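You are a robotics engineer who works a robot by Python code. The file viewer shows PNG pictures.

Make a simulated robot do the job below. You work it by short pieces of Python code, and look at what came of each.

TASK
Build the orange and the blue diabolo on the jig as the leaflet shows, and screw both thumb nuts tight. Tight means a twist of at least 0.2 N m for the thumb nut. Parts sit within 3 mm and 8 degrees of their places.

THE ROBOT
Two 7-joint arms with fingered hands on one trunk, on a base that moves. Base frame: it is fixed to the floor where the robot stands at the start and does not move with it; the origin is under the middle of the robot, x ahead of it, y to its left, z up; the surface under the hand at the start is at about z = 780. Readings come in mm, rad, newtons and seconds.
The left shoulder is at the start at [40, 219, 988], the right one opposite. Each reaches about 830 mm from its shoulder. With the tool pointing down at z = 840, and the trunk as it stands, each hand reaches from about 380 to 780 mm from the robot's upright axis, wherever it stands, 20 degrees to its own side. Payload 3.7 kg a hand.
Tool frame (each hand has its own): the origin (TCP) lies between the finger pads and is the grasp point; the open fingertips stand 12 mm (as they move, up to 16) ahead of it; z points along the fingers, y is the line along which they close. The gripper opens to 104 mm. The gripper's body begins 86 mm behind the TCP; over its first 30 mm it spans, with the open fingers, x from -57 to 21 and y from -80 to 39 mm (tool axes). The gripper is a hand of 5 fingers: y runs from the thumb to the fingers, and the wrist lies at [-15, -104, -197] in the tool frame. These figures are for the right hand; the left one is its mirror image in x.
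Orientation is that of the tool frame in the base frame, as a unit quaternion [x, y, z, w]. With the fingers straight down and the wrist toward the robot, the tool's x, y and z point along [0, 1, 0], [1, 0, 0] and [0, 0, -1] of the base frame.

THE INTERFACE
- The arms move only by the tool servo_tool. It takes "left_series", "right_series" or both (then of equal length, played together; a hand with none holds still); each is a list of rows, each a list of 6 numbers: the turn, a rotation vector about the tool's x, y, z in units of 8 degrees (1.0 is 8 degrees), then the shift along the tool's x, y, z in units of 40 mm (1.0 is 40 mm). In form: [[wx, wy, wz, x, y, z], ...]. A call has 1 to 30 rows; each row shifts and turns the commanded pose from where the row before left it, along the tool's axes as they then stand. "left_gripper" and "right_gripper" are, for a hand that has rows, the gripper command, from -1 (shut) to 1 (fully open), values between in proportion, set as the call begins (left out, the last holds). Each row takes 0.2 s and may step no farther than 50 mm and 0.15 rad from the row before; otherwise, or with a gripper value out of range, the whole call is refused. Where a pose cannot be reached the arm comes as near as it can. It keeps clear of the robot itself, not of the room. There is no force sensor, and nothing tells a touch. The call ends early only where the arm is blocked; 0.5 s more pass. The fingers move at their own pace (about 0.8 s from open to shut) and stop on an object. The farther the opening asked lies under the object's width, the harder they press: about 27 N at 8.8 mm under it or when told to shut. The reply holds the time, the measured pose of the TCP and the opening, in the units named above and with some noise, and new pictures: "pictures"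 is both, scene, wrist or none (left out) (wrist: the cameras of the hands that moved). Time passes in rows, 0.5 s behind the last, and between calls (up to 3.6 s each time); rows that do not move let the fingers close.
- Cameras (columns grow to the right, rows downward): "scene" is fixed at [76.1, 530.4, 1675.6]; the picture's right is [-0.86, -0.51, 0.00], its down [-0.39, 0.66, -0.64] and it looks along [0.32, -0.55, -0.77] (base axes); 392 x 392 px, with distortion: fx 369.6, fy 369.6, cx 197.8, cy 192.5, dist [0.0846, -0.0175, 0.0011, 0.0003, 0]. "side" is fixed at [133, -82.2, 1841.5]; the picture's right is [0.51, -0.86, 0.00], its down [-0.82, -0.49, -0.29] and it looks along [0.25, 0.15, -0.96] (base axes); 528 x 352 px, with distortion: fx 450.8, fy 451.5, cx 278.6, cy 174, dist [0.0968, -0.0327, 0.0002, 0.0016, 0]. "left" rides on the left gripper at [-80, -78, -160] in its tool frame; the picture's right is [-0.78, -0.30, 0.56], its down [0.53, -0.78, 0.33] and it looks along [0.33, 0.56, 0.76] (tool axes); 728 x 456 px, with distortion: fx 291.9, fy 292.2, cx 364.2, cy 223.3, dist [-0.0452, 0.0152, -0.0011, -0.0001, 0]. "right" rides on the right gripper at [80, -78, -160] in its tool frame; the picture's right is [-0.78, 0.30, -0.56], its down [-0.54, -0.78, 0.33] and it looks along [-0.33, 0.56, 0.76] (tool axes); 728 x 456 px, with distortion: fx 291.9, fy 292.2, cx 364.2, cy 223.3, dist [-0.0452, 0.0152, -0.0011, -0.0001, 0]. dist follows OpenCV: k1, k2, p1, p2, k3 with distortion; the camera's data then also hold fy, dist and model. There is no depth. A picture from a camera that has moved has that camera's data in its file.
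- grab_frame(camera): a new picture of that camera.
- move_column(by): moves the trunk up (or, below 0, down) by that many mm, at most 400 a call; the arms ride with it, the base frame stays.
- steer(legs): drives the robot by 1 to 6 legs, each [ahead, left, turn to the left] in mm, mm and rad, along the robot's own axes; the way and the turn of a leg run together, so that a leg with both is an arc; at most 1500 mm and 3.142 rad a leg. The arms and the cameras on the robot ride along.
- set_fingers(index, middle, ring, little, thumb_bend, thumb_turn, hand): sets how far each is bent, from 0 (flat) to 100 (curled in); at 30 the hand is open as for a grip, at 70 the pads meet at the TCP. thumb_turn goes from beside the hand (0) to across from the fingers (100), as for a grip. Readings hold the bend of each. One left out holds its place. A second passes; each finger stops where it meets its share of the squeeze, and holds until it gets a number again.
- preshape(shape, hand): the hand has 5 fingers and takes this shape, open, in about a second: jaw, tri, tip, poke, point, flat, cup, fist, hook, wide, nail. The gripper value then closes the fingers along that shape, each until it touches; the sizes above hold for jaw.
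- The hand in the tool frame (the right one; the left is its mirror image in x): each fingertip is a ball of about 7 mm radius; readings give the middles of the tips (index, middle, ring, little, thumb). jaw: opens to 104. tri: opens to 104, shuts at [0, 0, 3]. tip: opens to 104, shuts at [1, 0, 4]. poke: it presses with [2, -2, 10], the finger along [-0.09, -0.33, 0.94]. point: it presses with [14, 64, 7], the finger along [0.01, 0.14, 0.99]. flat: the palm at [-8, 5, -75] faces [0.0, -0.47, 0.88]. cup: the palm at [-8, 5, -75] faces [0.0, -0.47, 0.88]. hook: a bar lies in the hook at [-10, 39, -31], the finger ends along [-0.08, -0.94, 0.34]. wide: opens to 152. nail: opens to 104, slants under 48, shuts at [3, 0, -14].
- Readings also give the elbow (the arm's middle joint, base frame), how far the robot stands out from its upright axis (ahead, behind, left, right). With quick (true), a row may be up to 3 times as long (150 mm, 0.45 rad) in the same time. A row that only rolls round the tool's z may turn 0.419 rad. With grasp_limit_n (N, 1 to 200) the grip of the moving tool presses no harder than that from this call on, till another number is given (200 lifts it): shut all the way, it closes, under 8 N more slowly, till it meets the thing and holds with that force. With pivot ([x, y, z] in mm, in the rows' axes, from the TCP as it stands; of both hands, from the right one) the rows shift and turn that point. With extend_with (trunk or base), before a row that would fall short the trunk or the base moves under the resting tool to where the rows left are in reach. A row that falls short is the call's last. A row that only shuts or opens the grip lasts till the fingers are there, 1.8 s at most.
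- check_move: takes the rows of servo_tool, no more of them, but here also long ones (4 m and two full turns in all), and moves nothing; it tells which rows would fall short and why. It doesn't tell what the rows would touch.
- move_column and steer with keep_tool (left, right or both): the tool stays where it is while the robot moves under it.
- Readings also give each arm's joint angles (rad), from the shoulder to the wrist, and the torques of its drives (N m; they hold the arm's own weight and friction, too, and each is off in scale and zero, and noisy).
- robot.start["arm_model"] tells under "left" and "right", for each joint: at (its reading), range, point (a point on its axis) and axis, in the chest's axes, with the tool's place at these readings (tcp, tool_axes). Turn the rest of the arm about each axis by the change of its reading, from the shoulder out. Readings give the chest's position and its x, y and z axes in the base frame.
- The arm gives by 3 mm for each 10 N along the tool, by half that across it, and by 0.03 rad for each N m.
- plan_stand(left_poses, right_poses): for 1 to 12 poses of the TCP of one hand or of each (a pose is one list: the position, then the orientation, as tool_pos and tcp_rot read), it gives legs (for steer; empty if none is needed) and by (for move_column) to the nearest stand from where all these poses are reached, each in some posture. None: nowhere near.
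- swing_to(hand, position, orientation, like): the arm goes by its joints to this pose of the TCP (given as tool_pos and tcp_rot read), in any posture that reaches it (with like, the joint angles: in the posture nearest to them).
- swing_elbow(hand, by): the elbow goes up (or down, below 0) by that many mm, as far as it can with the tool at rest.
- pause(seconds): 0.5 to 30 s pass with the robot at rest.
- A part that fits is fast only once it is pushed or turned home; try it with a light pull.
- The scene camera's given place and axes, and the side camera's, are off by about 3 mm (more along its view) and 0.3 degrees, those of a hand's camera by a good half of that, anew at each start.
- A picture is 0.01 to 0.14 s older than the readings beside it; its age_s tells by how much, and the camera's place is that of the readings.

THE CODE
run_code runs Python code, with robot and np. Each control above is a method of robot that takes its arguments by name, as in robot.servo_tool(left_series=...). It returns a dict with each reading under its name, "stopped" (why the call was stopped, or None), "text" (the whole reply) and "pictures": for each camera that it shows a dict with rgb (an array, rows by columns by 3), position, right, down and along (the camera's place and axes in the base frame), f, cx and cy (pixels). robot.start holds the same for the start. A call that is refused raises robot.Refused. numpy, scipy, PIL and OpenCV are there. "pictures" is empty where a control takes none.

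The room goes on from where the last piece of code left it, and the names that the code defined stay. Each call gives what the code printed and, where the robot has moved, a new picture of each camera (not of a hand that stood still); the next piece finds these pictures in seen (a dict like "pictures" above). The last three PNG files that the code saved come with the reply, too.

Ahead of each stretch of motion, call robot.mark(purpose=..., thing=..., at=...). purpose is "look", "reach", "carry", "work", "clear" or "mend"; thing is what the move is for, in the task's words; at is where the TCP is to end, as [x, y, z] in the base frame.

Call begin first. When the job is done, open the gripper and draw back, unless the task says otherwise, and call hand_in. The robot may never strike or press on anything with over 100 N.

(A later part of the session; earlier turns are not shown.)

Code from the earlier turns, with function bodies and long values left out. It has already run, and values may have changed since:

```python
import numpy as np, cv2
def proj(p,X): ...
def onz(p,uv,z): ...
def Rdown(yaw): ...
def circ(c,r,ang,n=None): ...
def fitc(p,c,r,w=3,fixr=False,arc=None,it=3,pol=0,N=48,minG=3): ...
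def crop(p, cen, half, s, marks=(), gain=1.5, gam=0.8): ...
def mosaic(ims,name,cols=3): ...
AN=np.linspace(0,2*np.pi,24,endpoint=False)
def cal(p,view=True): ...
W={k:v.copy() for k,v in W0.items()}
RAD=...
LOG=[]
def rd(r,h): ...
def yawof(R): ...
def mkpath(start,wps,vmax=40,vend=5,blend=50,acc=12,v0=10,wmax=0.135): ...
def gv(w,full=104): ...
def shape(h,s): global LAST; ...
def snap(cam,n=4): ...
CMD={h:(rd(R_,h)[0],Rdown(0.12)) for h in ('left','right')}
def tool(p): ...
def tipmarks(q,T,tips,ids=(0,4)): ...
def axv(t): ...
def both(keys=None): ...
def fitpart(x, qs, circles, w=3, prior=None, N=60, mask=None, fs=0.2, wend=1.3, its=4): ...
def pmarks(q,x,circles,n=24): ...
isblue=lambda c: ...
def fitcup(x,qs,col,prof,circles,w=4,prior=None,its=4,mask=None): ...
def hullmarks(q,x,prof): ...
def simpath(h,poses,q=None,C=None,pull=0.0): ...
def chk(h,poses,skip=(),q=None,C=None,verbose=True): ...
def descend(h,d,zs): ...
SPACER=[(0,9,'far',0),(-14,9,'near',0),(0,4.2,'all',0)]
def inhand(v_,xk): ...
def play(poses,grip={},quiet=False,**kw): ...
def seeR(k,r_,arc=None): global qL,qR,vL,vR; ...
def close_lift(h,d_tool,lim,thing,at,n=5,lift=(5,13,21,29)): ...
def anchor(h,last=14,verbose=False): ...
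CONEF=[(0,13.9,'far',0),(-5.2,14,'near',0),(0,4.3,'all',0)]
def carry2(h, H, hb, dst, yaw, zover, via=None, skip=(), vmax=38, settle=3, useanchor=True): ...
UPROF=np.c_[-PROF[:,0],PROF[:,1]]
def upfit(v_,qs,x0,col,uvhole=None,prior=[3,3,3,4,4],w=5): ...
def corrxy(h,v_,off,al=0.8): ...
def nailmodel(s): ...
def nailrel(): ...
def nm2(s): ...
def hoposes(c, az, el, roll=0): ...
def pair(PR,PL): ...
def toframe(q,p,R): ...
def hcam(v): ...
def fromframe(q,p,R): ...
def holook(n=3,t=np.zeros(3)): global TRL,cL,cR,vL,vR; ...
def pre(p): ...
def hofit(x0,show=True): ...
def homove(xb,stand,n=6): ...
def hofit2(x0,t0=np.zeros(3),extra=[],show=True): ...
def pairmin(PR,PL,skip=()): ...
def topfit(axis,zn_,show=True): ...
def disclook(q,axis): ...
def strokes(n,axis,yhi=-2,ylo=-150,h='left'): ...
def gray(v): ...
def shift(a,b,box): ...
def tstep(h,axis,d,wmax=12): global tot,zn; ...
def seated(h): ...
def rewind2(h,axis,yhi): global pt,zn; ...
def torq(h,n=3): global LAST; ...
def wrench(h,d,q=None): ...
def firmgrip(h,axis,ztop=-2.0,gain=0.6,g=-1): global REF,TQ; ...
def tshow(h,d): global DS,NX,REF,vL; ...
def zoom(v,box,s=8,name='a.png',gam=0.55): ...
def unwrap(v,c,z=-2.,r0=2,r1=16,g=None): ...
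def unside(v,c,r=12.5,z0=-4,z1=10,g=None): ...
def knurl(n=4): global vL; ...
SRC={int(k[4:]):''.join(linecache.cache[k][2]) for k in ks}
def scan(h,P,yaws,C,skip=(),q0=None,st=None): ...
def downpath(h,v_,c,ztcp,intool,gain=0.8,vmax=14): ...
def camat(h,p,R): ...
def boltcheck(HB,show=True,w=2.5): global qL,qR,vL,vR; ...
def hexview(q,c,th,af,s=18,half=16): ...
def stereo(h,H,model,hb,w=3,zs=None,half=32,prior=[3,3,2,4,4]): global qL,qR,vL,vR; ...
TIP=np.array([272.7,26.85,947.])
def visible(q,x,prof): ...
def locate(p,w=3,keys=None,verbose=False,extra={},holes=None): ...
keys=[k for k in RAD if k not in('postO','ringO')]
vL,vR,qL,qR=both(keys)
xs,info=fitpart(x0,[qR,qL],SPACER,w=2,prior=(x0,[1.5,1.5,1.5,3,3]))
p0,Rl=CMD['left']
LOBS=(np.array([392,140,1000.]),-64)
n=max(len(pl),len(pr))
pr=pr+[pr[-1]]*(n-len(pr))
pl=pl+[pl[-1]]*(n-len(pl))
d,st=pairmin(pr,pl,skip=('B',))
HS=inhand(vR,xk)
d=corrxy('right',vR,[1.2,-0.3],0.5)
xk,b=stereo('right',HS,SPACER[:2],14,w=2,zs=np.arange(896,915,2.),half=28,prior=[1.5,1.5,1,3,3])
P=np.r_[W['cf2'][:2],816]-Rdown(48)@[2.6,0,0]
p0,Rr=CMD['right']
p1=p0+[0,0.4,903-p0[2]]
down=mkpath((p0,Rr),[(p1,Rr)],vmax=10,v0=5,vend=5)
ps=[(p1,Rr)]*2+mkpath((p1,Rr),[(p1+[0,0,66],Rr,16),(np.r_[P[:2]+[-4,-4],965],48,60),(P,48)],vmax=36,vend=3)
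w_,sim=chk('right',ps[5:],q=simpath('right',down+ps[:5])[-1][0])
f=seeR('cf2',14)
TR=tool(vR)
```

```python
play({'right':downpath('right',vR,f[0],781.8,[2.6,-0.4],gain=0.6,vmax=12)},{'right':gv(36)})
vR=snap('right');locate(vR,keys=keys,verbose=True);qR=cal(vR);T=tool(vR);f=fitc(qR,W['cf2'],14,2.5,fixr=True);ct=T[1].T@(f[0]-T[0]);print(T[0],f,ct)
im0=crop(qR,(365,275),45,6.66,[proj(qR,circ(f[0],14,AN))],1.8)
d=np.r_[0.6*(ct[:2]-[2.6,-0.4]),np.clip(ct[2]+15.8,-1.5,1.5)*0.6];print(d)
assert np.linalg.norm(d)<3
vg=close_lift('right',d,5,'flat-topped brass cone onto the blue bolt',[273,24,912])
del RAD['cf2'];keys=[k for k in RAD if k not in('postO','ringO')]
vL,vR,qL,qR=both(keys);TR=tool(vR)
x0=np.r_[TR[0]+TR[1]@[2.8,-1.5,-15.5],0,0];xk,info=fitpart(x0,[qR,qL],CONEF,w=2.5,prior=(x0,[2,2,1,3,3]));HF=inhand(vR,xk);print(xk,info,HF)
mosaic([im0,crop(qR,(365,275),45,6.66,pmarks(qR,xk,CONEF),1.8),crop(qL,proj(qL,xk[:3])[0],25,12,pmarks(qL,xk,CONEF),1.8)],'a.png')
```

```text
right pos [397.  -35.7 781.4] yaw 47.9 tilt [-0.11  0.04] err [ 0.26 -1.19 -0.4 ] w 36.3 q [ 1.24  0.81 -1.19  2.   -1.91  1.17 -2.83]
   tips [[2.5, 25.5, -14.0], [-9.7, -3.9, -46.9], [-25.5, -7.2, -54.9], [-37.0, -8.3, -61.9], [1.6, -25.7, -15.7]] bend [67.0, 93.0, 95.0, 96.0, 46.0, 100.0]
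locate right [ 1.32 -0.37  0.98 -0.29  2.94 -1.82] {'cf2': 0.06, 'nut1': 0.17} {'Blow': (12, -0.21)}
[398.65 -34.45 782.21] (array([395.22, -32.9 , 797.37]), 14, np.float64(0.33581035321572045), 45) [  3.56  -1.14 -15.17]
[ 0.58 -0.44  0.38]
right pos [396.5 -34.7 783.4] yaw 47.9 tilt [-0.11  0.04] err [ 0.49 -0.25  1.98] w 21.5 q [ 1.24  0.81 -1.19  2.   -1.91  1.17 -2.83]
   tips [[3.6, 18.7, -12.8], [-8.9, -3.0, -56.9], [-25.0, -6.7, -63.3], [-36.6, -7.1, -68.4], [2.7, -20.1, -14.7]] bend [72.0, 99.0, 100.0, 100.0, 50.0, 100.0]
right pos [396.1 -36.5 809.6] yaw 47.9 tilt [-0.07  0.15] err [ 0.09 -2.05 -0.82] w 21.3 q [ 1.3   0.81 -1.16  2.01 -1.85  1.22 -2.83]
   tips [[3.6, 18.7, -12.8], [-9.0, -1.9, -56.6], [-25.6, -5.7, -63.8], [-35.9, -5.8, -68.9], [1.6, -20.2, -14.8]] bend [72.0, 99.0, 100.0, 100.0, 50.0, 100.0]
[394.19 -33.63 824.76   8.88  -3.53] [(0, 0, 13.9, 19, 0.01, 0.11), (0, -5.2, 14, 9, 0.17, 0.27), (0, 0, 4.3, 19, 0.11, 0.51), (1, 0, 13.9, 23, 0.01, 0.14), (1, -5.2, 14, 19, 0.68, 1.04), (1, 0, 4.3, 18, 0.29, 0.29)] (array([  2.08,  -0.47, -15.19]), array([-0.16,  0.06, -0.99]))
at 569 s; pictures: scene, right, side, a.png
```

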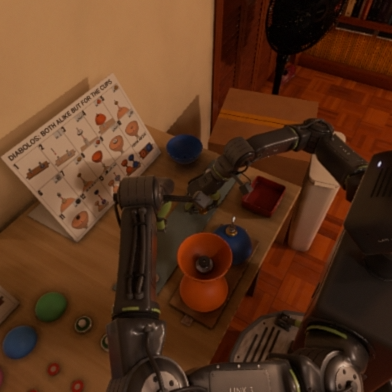

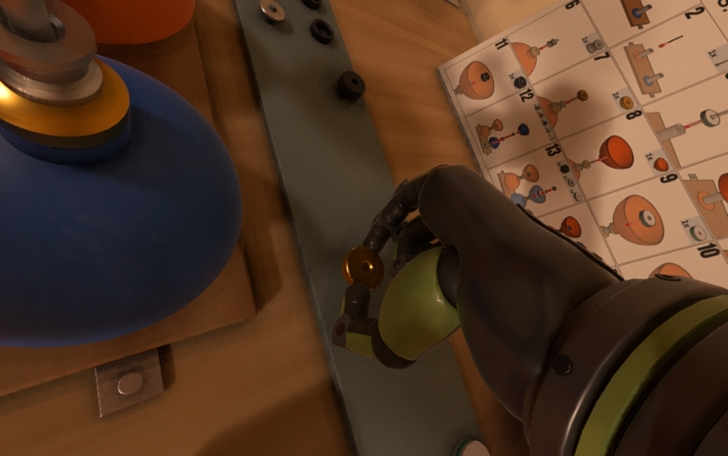

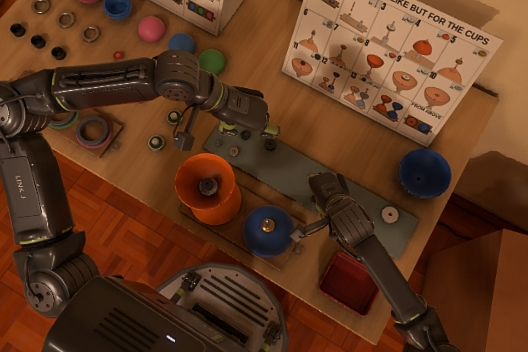

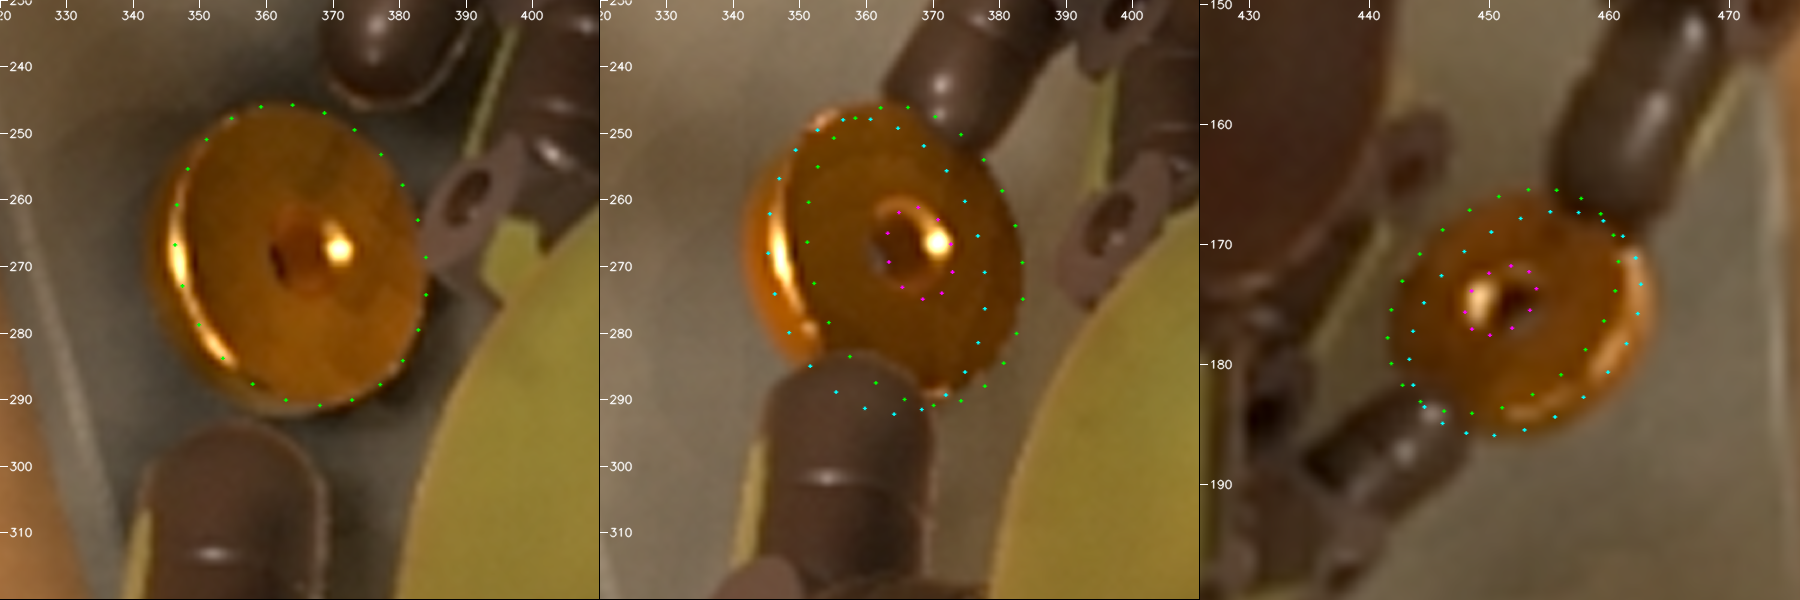

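```python
c=onz(qR,np.array([366.2,267.2]),TR[0][2]+15.2);x0=np.r_[c,0,0]
xk,info=fitpart(x0,[qR],CONEF[:2],w=1.5,prior=(x0,[1,1,.3,2,2]));HF=inhand(vR,xk);print(xk,info,HF)
im0=crop(qR,(365,270),28,11.4,pmarks(qR,xk,CONEF),1.8)
assert np.linalg.norm(xk[3:5])<4
p0,R0_=CMD['right']
pr,w_=carry2('right',HF,9.7,TIP+[0,0,5],28,972,via=[(np.r_[p0[:2]+[0,-3],968],R0_,60)],vmax=34,settle=2)
assert min(v[0] for v in w_.values())>15
play({'right':pr})
xk,b=stereo('right',HF,CONEF,9.7,w=1.8,zs=np.arange(908,935,2.),half=28,prior=[1.5,1.5,1,3,3])
```

```text
[392.65 -32.67 824.62   0.9    1.61] [(0, 0, 13.9, 24, 0.05, 0.08), (0, -5.2, 14, 16, 0.03, 0.09)] (array([  3.87,  -0.78, -15.05]), array([ 0.01,  0.03, -1.  ]))
right rows 14 ikerr 0.0 margin 0.17 {'B': (32, 13, 43), 'table': (49, 0, 7), 'arm': (67,), 'O': (70, 13, 37)}
right pos [274.1  24.8 947.8] yaw 27.9 tilt [1.36 0.92] err [-1.49  0.69  1.14] w 21.5 q [ 1.77  0.56 -1.1   2.31 -1.71  1.67 -1.9 ]
   tips [[3.3, 16.3, -14.4], [-9.0, -1.9, -56.6], [-25.6, -5.7, -63.8], [-35.9, -5.8, -68.9], [1.8, -19.6, -13.8]] bend [72.0, 99.0, 100.0, 100.0, 50.0, 100.0]
['w4', 'sw2', 'nut1'] ['nut1'] tcp [275.27  25.21 948.49] cmd [275.59  24.11 946.66]
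[272.25  27.59 963.04  -2.01  -0.35] [(0, 0, 13.9, 24, 0.25, 0.25), (0, -5.2, 14, 16, -0.27, 0.27), (0, 0, 4.3, 21, -0.31, 0.31), (1, 0, 13.9, 18, -0.25, 0.41), (1, -5.2, 14, 20, 0.1, 0.18), (1, 0, 4.3, 6, 0.17, 0.43)] 
bottom [272.59  27.65 953.34] tip [272.7   26.85 947.  ] off [-0.11  0.8   6.34]
bolt (array([272.93,  26.51,   0.  ]), np.float64(2.838853819576234), [7, 6, 14, 14], np.float64(0.15969382554959666)) off from bolt [-0.34  1.14]
in hand (array([  3.55,  -1.09, -14.58]), array([ 0.01, -0.  , -1.  ]))
at 572 s; pictures: scene, right, side, a.png
```

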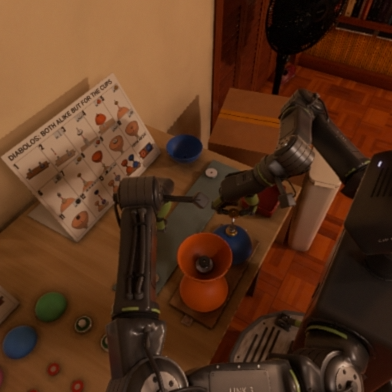

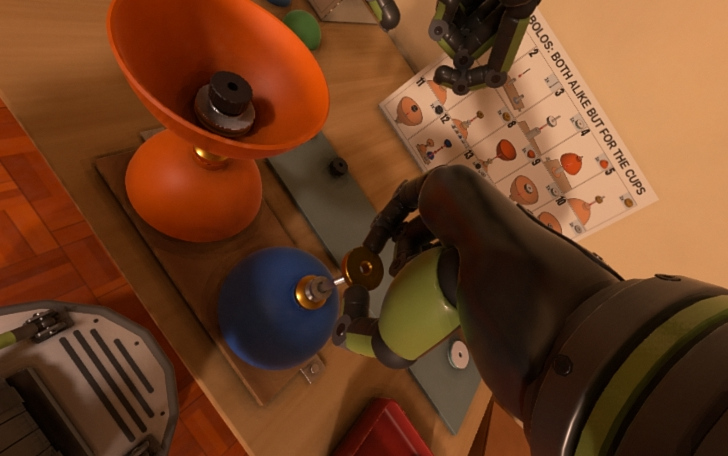

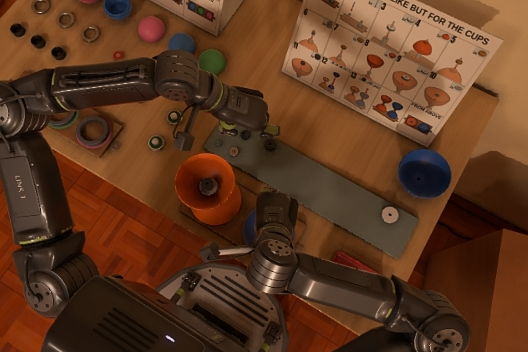

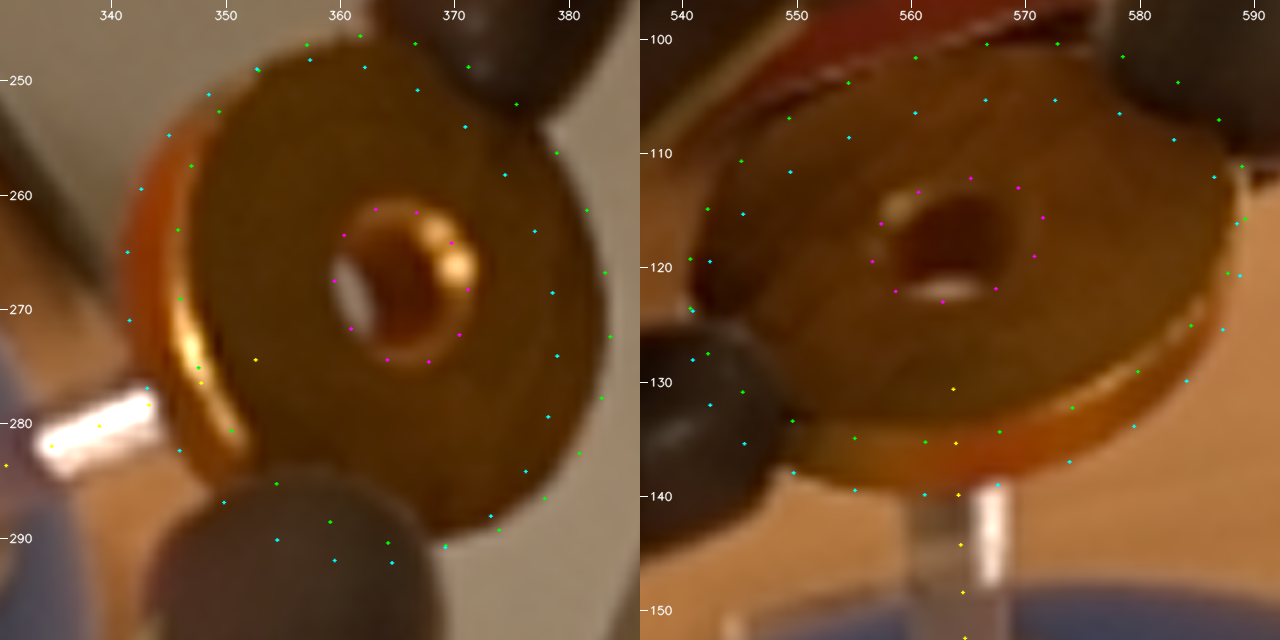

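```python
HF=inhand(vR,xk)
d=corrxy('right',vR,[-0.2,0.95],0.5);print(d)
descend('right',d,(1,3,5.3,8,11,14.5,18.5))
xk,b=stereo('right',HF,CONEF[:2],9.7,w=1.8,zs=np.arange(908,922,2.),half=28,prior=[1.5,1.5,1,3,3])
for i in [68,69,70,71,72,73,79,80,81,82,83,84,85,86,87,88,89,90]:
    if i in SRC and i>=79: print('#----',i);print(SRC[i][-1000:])
```

```text
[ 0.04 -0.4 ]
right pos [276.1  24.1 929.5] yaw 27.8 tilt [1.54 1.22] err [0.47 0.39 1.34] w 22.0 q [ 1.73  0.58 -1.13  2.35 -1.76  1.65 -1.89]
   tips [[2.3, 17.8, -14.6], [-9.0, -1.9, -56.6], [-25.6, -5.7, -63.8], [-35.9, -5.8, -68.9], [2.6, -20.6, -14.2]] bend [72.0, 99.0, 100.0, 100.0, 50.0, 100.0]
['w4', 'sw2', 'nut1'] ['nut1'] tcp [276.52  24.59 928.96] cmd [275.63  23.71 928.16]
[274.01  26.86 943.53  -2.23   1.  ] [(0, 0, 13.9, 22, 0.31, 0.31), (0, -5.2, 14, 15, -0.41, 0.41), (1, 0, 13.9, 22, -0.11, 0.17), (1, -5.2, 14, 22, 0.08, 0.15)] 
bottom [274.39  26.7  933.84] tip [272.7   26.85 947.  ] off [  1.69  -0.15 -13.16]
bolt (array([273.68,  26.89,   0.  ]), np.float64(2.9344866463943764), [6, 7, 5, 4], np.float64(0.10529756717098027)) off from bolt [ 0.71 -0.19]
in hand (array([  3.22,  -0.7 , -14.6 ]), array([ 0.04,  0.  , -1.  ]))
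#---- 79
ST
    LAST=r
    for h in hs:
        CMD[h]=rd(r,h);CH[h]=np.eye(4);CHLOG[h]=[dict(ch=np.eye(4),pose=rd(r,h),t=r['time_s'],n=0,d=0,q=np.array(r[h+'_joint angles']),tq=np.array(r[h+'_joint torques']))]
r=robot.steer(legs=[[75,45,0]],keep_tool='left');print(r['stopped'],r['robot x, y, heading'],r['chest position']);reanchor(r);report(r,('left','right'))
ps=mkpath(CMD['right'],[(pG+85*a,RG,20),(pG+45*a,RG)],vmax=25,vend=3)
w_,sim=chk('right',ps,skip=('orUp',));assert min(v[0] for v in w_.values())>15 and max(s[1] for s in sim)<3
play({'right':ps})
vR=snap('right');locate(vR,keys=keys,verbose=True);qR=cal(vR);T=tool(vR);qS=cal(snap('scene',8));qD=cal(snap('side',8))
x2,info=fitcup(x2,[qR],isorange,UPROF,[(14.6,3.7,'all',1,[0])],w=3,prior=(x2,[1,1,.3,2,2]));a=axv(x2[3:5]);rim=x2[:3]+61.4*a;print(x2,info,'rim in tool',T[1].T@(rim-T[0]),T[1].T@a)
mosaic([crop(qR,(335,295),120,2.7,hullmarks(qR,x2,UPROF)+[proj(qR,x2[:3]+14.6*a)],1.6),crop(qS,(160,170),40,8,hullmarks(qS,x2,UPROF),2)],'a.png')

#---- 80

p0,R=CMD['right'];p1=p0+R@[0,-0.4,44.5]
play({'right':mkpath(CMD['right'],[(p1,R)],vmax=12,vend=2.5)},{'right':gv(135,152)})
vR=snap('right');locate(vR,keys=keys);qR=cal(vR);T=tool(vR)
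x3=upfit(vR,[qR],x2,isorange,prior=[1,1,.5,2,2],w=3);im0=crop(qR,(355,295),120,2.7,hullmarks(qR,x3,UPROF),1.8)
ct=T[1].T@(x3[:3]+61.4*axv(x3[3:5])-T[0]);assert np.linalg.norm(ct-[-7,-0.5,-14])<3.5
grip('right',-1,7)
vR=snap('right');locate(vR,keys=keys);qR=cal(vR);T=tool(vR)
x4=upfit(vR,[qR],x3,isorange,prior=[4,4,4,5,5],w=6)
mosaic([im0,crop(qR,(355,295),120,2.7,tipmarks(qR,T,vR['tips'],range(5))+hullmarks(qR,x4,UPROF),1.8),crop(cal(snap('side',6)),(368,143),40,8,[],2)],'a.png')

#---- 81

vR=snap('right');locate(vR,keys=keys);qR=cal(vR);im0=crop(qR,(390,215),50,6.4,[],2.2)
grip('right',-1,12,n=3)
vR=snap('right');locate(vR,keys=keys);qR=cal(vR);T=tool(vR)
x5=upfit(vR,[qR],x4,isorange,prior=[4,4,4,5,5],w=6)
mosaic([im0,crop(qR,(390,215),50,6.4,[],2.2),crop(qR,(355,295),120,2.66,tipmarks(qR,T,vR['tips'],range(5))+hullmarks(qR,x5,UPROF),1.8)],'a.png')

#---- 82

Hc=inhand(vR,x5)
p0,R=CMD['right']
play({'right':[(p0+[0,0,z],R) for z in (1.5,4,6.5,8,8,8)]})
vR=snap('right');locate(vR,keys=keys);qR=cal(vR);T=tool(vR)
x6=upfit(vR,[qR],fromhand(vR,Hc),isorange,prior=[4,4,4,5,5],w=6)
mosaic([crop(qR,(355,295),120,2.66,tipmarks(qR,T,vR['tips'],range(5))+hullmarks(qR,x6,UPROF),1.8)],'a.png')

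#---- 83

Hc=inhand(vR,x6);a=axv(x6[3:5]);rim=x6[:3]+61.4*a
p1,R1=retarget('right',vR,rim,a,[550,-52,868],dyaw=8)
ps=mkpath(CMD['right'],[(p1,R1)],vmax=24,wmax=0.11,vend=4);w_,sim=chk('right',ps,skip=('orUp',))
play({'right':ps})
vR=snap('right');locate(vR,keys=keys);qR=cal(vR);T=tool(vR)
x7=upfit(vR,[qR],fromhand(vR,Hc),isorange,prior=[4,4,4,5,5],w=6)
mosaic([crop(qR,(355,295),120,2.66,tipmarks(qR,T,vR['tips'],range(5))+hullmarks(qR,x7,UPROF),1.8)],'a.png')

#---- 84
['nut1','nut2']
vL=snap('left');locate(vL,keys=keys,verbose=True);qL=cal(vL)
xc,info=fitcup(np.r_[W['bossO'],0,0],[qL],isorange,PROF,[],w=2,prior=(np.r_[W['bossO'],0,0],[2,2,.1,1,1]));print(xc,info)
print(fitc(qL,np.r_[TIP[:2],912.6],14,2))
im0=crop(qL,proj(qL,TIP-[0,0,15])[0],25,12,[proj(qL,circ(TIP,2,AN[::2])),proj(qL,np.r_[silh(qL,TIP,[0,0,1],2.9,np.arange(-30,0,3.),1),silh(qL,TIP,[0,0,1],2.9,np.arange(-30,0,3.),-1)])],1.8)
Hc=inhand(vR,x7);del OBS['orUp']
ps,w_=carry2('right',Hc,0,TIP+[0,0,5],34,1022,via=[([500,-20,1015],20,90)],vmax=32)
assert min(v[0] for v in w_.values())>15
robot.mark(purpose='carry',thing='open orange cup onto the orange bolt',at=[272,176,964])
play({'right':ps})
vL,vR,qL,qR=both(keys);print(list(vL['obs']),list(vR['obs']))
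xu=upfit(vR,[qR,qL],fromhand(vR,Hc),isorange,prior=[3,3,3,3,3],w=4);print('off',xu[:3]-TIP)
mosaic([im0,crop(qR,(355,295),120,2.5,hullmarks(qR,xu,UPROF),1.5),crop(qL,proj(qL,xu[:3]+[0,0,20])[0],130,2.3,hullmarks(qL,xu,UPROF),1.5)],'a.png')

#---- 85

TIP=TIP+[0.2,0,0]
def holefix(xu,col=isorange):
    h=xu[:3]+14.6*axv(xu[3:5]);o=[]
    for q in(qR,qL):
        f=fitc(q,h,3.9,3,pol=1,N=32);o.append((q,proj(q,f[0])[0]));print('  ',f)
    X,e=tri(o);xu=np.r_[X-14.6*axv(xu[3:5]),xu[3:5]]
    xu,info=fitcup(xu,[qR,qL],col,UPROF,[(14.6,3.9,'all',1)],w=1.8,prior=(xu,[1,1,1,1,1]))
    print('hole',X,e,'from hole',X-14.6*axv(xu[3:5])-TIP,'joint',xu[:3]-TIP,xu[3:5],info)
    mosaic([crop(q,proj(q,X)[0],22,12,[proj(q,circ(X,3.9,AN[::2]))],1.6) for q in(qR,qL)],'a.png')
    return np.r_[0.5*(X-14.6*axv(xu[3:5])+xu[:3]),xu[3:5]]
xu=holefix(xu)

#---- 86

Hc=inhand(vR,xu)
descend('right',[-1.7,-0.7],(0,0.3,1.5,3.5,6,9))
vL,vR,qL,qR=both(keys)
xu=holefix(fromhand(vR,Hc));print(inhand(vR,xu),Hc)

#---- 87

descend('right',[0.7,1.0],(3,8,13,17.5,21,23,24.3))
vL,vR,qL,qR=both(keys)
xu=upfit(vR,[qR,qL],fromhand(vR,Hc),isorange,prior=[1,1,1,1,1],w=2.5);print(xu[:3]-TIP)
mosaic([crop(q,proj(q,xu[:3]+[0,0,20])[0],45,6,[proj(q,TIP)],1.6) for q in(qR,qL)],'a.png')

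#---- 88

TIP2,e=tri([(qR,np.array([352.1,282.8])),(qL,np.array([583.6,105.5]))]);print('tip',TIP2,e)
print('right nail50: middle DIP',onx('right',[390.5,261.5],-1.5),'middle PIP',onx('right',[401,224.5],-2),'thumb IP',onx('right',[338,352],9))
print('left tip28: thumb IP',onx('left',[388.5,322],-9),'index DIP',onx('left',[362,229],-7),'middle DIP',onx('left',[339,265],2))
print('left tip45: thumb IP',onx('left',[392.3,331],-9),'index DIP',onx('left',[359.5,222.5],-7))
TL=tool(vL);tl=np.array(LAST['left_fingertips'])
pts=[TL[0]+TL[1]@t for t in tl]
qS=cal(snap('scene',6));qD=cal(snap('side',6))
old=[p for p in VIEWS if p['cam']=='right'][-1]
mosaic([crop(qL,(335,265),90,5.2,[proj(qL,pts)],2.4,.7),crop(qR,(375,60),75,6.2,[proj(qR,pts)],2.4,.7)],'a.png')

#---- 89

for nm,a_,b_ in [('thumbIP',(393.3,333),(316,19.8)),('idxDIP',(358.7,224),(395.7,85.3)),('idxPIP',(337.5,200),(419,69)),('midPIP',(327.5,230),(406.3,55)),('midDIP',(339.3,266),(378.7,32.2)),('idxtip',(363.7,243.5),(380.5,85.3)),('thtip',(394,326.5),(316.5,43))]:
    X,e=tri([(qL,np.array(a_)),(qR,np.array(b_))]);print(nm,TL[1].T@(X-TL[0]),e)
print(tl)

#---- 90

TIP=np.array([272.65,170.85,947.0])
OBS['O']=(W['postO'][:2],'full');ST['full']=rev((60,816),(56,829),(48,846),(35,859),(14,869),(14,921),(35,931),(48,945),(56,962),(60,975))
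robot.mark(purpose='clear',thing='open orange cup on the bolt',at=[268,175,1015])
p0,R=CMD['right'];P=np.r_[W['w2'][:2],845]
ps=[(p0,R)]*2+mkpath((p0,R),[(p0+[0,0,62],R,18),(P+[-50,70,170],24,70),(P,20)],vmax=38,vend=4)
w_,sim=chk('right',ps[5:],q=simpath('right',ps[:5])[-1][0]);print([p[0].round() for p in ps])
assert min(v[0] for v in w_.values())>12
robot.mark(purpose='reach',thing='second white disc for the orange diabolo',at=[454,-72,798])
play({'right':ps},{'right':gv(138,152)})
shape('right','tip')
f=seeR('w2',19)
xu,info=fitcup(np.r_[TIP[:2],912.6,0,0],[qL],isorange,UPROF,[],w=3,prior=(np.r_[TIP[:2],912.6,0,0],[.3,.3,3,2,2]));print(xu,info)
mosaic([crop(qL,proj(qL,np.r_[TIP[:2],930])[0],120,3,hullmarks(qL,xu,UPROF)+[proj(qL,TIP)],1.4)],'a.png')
at 574 s; pictures: scene, right, side, a.png
```

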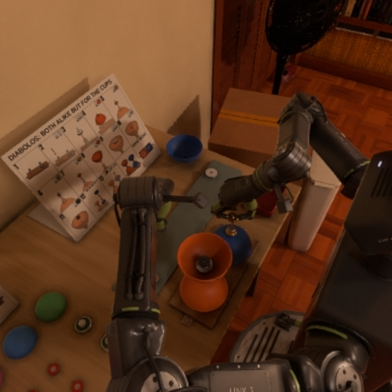

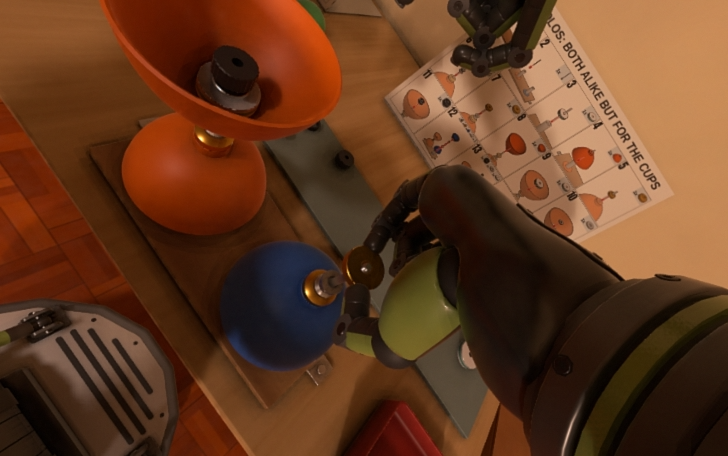

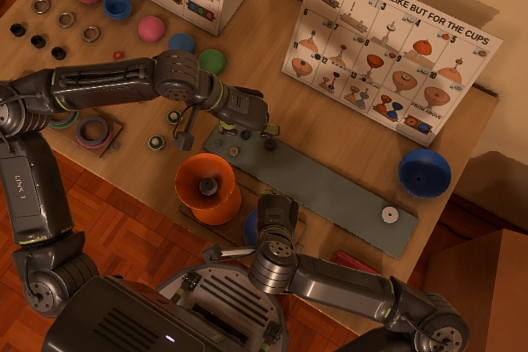

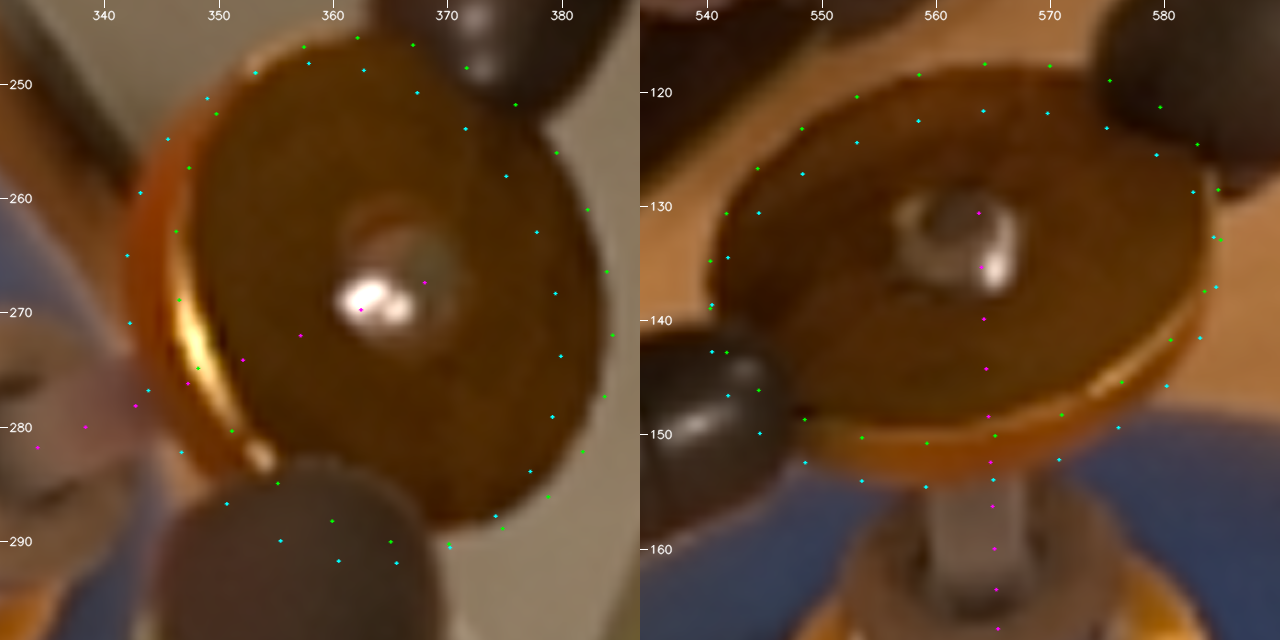

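```python
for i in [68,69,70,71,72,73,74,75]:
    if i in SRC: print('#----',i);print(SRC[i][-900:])
for l in LOG:
    if 90<l['right_width'] and l['time_s']>95 and l['time_s']<150: print(round(l['time_s'],1),rd(l,'right')[0].round(),round(yawof(rd(l,'right')[1])),l['right_width'],np.round(l['right_fingertips']).astype(int).tolist())
```

```text
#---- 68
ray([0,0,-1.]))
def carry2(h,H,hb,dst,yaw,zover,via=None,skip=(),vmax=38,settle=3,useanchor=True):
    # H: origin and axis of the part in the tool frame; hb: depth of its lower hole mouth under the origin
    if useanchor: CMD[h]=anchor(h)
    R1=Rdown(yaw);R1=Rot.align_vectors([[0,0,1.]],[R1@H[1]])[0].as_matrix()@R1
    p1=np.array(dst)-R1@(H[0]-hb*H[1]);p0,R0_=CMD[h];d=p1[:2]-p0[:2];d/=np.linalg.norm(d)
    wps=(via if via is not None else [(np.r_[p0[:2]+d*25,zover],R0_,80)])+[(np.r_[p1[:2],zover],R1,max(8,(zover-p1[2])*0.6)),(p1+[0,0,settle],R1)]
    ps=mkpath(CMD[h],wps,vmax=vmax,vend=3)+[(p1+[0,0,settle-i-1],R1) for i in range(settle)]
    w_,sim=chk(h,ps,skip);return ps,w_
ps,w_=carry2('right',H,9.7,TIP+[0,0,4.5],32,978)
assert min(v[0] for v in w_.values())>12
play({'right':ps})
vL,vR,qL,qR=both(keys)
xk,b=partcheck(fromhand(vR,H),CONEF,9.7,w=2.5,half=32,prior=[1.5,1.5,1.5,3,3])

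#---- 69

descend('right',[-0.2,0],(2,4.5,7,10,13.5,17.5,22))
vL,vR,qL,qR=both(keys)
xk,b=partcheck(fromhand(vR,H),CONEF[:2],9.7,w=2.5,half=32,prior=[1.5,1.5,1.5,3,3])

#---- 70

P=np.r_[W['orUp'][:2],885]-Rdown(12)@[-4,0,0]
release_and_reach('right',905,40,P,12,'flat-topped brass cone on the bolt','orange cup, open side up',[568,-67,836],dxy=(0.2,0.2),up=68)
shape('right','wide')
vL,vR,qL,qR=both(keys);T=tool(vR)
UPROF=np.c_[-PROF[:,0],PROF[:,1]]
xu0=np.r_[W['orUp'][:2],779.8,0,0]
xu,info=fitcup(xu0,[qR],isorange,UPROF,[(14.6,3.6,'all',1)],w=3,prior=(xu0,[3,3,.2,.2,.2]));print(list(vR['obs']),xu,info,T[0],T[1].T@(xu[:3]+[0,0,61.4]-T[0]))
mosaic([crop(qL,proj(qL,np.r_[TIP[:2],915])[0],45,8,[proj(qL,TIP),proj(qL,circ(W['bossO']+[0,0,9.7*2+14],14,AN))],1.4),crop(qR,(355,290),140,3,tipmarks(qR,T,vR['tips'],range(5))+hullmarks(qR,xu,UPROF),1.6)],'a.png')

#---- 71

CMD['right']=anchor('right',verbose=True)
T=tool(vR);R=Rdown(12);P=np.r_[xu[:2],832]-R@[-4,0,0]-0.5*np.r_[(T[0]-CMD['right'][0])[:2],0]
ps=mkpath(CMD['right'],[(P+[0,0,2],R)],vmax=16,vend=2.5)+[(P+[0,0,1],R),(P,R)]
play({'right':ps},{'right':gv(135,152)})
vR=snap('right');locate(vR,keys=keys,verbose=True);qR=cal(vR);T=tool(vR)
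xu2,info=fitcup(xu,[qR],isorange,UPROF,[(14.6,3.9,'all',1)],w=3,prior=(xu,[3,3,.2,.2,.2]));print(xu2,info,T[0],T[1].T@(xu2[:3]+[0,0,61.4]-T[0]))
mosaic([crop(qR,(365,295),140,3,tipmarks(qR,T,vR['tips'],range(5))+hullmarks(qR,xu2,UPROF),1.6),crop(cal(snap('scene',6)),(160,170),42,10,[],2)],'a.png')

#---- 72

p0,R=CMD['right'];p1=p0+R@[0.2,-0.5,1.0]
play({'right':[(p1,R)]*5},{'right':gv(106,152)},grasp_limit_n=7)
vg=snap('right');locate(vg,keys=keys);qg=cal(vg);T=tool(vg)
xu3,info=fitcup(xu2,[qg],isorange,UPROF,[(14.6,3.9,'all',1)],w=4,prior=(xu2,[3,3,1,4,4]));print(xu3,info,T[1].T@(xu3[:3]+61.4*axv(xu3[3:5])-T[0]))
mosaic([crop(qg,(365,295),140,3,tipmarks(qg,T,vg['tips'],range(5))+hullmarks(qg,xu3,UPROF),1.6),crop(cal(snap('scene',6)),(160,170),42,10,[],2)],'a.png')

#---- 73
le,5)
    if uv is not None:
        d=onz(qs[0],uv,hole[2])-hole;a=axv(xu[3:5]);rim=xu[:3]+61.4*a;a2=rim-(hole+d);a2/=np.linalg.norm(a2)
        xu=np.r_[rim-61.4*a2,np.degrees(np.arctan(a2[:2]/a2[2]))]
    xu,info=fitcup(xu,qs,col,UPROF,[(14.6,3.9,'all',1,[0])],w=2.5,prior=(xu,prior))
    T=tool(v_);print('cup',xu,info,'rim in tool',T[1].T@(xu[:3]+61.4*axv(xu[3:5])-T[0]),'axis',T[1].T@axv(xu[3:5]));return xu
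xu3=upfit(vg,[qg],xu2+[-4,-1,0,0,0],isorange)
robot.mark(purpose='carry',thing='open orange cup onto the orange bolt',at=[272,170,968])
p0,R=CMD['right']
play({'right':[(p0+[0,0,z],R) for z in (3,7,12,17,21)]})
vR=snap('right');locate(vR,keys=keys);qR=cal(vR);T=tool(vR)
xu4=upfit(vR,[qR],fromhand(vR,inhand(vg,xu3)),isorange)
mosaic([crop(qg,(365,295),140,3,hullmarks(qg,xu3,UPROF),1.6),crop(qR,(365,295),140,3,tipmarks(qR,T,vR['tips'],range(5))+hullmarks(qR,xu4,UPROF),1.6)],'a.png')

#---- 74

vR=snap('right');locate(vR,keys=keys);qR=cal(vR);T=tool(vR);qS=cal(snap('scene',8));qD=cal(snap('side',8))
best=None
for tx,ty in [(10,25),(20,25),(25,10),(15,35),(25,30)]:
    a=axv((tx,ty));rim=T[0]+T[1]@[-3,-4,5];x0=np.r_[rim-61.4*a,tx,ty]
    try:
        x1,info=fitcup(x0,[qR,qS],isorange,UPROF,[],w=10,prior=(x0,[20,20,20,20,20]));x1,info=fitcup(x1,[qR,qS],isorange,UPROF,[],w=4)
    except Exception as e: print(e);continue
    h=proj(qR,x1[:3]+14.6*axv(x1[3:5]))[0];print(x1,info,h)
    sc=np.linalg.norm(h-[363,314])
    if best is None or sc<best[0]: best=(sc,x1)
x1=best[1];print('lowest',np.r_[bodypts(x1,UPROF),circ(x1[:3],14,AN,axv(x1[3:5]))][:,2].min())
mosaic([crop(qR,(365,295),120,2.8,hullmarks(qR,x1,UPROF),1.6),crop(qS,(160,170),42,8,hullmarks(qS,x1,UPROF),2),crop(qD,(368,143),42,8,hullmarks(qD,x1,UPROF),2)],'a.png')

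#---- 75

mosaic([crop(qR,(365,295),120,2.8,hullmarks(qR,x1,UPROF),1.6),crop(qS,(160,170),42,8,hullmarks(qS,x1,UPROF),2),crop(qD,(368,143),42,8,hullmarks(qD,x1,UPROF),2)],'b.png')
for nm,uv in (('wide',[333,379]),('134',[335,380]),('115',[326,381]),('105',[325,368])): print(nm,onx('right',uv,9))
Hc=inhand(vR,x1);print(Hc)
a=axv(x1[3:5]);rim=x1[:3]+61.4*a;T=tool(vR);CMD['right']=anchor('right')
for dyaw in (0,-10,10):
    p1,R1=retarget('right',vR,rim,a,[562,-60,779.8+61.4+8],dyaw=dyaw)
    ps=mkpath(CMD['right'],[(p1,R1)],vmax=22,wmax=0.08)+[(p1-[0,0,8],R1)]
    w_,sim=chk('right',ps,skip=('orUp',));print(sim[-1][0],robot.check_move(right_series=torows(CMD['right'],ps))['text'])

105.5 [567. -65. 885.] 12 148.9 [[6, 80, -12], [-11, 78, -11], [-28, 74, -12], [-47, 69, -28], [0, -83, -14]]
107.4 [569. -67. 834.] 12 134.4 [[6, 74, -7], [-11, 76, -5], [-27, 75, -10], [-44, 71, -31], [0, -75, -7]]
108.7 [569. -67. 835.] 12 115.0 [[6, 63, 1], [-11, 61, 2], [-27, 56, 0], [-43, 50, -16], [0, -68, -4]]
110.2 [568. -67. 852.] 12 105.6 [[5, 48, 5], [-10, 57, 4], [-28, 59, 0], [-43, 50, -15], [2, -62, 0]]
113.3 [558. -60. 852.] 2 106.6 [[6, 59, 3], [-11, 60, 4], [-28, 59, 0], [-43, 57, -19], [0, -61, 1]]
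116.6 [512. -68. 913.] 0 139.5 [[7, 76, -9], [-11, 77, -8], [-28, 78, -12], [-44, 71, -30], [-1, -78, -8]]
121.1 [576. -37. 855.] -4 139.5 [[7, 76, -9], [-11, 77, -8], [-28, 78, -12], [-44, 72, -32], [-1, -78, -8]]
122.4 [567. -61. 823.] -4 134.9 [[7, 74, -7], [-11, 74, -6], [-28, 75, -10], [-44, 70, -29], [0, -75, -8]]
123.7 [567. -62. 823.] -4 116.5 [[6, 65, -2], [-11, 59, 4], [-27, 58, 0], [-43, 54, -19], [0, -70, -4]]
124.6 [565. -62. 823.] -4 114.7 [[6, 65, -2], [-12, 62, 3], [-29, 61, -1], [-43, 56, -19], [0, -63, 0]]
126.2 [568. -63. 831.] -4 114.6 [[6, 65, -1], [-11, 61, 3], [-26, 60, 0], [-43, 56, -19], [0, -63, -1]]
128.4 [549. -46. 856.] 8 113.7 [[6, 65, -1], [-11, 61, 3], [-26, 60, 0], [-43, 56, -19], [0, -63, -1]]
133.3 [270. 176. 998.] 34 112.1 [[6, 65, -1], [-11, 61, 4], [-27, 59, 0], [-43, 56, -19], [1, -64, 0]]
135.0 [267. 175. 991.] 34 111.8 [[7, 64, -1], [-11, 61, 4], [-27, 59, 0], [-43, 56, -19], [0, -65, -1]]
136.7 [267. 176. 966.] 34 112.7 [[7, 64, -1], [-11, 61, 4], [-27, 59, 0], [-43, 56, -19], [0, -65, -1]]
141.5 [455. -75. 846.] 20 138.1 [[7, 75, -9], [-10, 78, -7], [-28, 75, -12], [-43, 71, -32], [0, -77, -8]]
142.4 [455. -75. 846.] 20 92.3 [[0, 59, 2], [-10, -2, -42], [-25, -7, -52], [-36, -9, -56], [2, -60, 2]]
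at 574 s; pictures: none, as the robot has not moved
```

```python
CMD['right']=anchor('right')
P=np.r_[W['blUp'][:2],882]-Rdown(0)@[-7,0,0]
p0,Rr=CMD['right'];p1=p0+[-0.8,0.1,902.5-p0[2]]
down=mkpath((p0,Rr),[(p1,Rr)],vmax=10,v0=5,vend=5)
ps=[(p1,Rr)]*2+mkpath((p1,Rr),[(p1+[0,0,68],Rr,18),(np.r_[P[:2]+[-35,30],960],2,80),(P,0)],vmax=40,vend=3)
w_,sim=chk('right',ps[5:],q=simpath('right',down+ps[:5])[-1][0]);print([p[0].round().tolist() for p in ps[:8]])
assert min(v[0] for v in w_.values())>15
play({'right':down},quiet=True)
robot.mark(purpose='reach',thing='blue cup, open side up',at=[567,-208,828])
play({'right':ps},{'right':gv(44)})
shape('right','wide')
vL,vR,qL,qR=both(keys);T=tool(vR);print(list(vL['obs']),vL['hull'],list(vR['obs']))
xu0=np.r_[W['blUp'][:2],779.8,0,0]
xu,info=fitcup(xu0,[qR],isblue,UPROF,[(14.6,3.6,'all',1)],w=3,prior=(xu0,[3,3,.2,.2,.2]));print(xu,info,T[0],T[1].T@(xu[:3]+[0,0,61.4]-T[0]))
f=fitc(qL,np.r_[TIP[:2],912.6],14,2);print(f)
mosaic([crop(qL,proj(qL,np.r_[TIP[:2],915])[0],45,8,[proj(qL,TIP),proj(qL,circ(np.r_[TIP[:2],912.6],14,AN))],1.4),crop(qR,(345,290),120,3,tipmarks(qR,T,vR['tips'],range(5))+hullmarks(qR,xu,UPROF),2)],'a.png')
```

```text
right rows 13 ikerr 0.0 margin 0.32 {'B': (66, 0, 40), 'blUp': (66, 12, 43), 'arm': (83,), 'leaflet': (108, 12, 43)}
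[[275.0, 24.0, 902.0], [275.0, 24.0, 902.0], [275.0, 24.0, 917.0], [275.0, 24.0, 943.0], [286.0, 15.0, 970.0], [316.0, -8.0, 969.0], [345.0, -31.0, 968.0], [375.0, -55.0, 966.0]]
right pos [ 565.9 -208.   883.3] yaw 0.1 tilt [ 0.24 -0.08] err [-0.96  0.23  1.3 ] w 44.5 q [ 1.55  0.76 -1.22  1.37 -2.01  1.35 -2.57]
   tips [[0.9, 30.4, -13.6], [-9.0, -4.3, -47.3], [-25.3, -7.2, -56.0], [-37.1, -7.9, -62.7], [0.6, -30.2, -14.7]] bend [62.0, 93.0, 95.0, 96.0, 41.0, 100.0]
right pos [ 566.1 -207.5  883.6] yaw 0.1 tilt [ 0.08 -0.08] err [-0.76  0.73  1.6 ] w 146.9 q [ 1.55  0.76 -1.22  1.37 -2.01  1.35 -2.57]
   tips [[6.3, 81.2, -13.8], [-10.7, 76.9, -9.6], [-28.2, 76.5, -12.1], [-45.7, 70.9, -30.4], [-1.5, -81.6, -12.5]] bend [15.0, 20.0, 19.0, 10.0, 0.0, 100.0]
['w4', 'sw2', 'nut1'] {'Oup': 21, 'Blow': 27} []
[ 566.2  -215.37  779.87   -0.08   -0.6 ] [(64, 0.01, 0.11), (0, 3.6, (24, -0.51, 0.51))] [ 566.09 -208.03  882.2 ] [-7.29  0.09 40.94]
(array([273.06,  27.11, 912.6 ]), np.float64(13.980004906781252), np.float64(0.14970040674406968), 46)
at 581 s; pictures: scene, right, side, a.png
```

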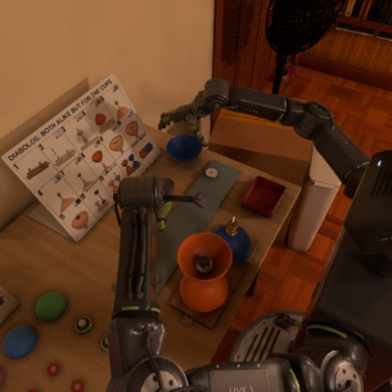

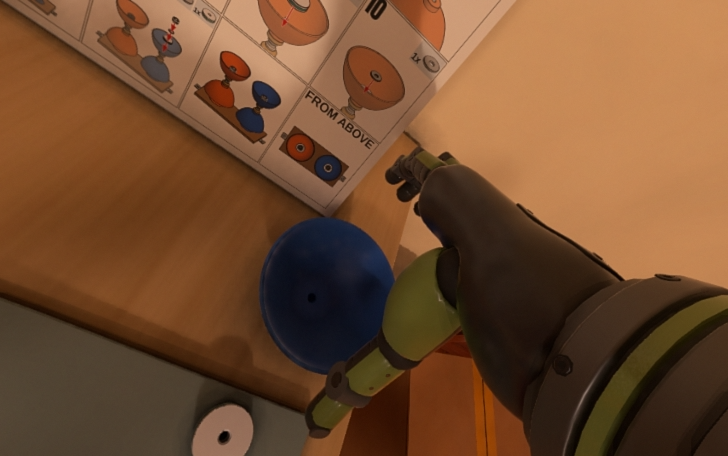

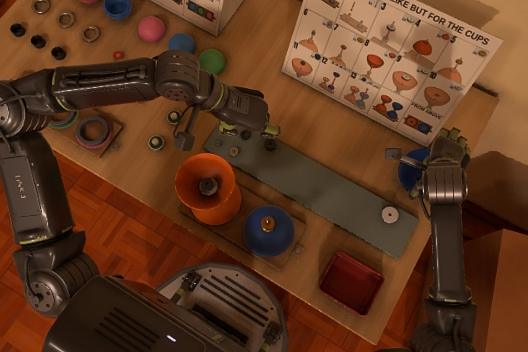

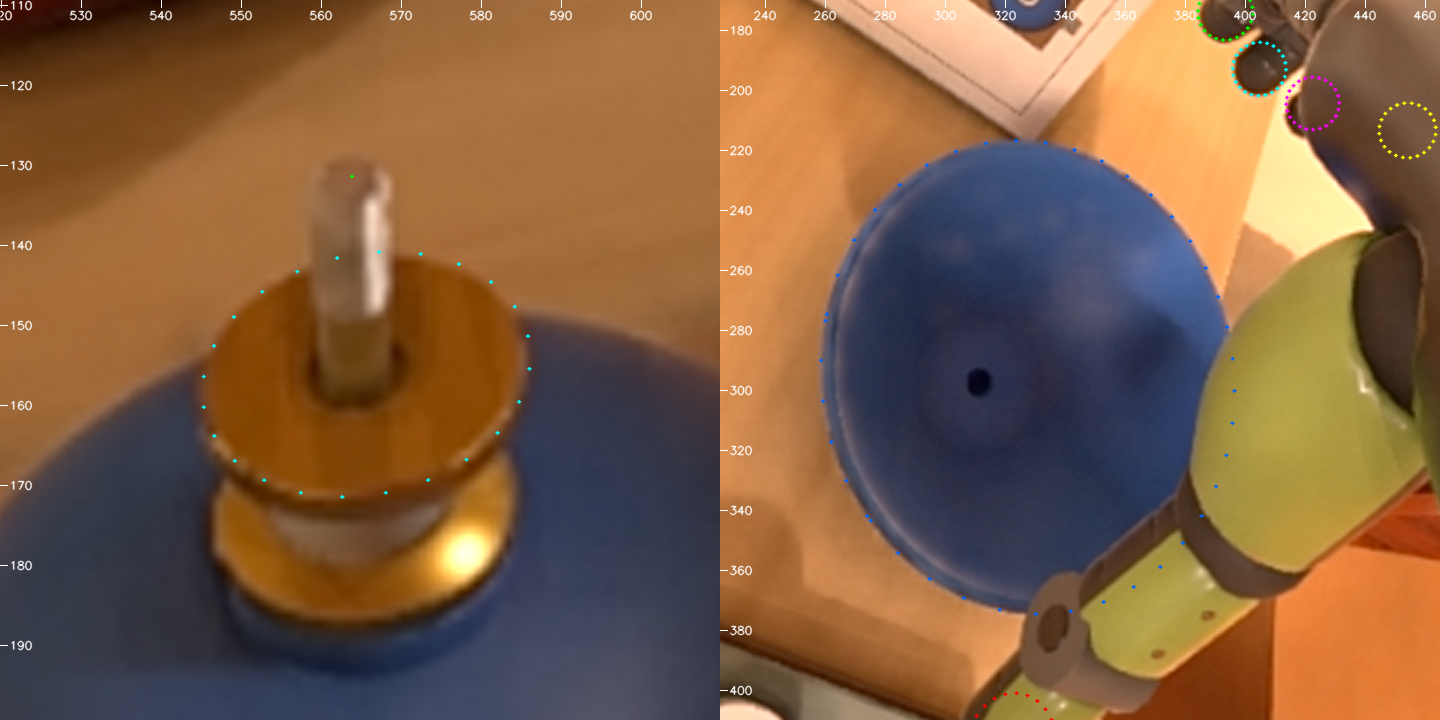

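```python
p0,R=CMD['right'];ct=T[1].T@(xu[:3]+[0,0,61.4]-T[0]);e=T[0]-p0
p1=p0+R@(ct-[-7,-0.5,-14])+0.5*e;print(p1)
play({'right':mkpath(CMD['right'],[(p1,R)],vmax=14,vend=2.5)},{'right':gv(135,152)})
vR=snap('right');locate(vR,keys=keys,verbose=True);qR=cal(vR);T=tool(vR)
x3=upfit(vR,[qR],xu,isblue,prior=[2,2,.3,1,1],w=3);im0=crop(qR,(355,295),120,3,tipmarks(qR,T,vR['tips'],range(5))+hullmarks(qR,x3,UPROF),2.2)
ct=T[1].T@(x3[:3]+61.4*axv(x3[3:5])-T[0]);print(ct);mosaic([im0],'a.png')
```

```text
[ 567.06 -208.42  827.16]
right pos [ 567.7 -206.2  829. ] yaw 0.1 tilt [ 0.24 -0.08] err [0.64 2.22 1.84] w 133.2 q [ 1.45  0.78 -1.25  1.41 -2.06  1.25 -2.52]
   tips [[5.9, 74.2, -7.0], [-10.6, 74.8, -6.2], [-27.3, 75.6, -8.6], [-44.0, 70.8, -30.4], [-0.6, -74.2, -7.2]] bend [21.0, 21.0, 19.0, 10.0, 0.0, 100.0]
locate right [0. 0. 0. 0. 0. 0.] {} {}
cup [ 566.84 -215.    780.76    1.4    -0.68] [(50, 0.02, 0.32), (0, 3.9, (23, -0.43, 0.51))] rim in tool [ -9.44   0.99 -13.77] axis [-0.01  0.03 -1.  ]
[ -9.44   0.99 -13.77]
at 582 s; pictures: scene, right, side, a.png
```

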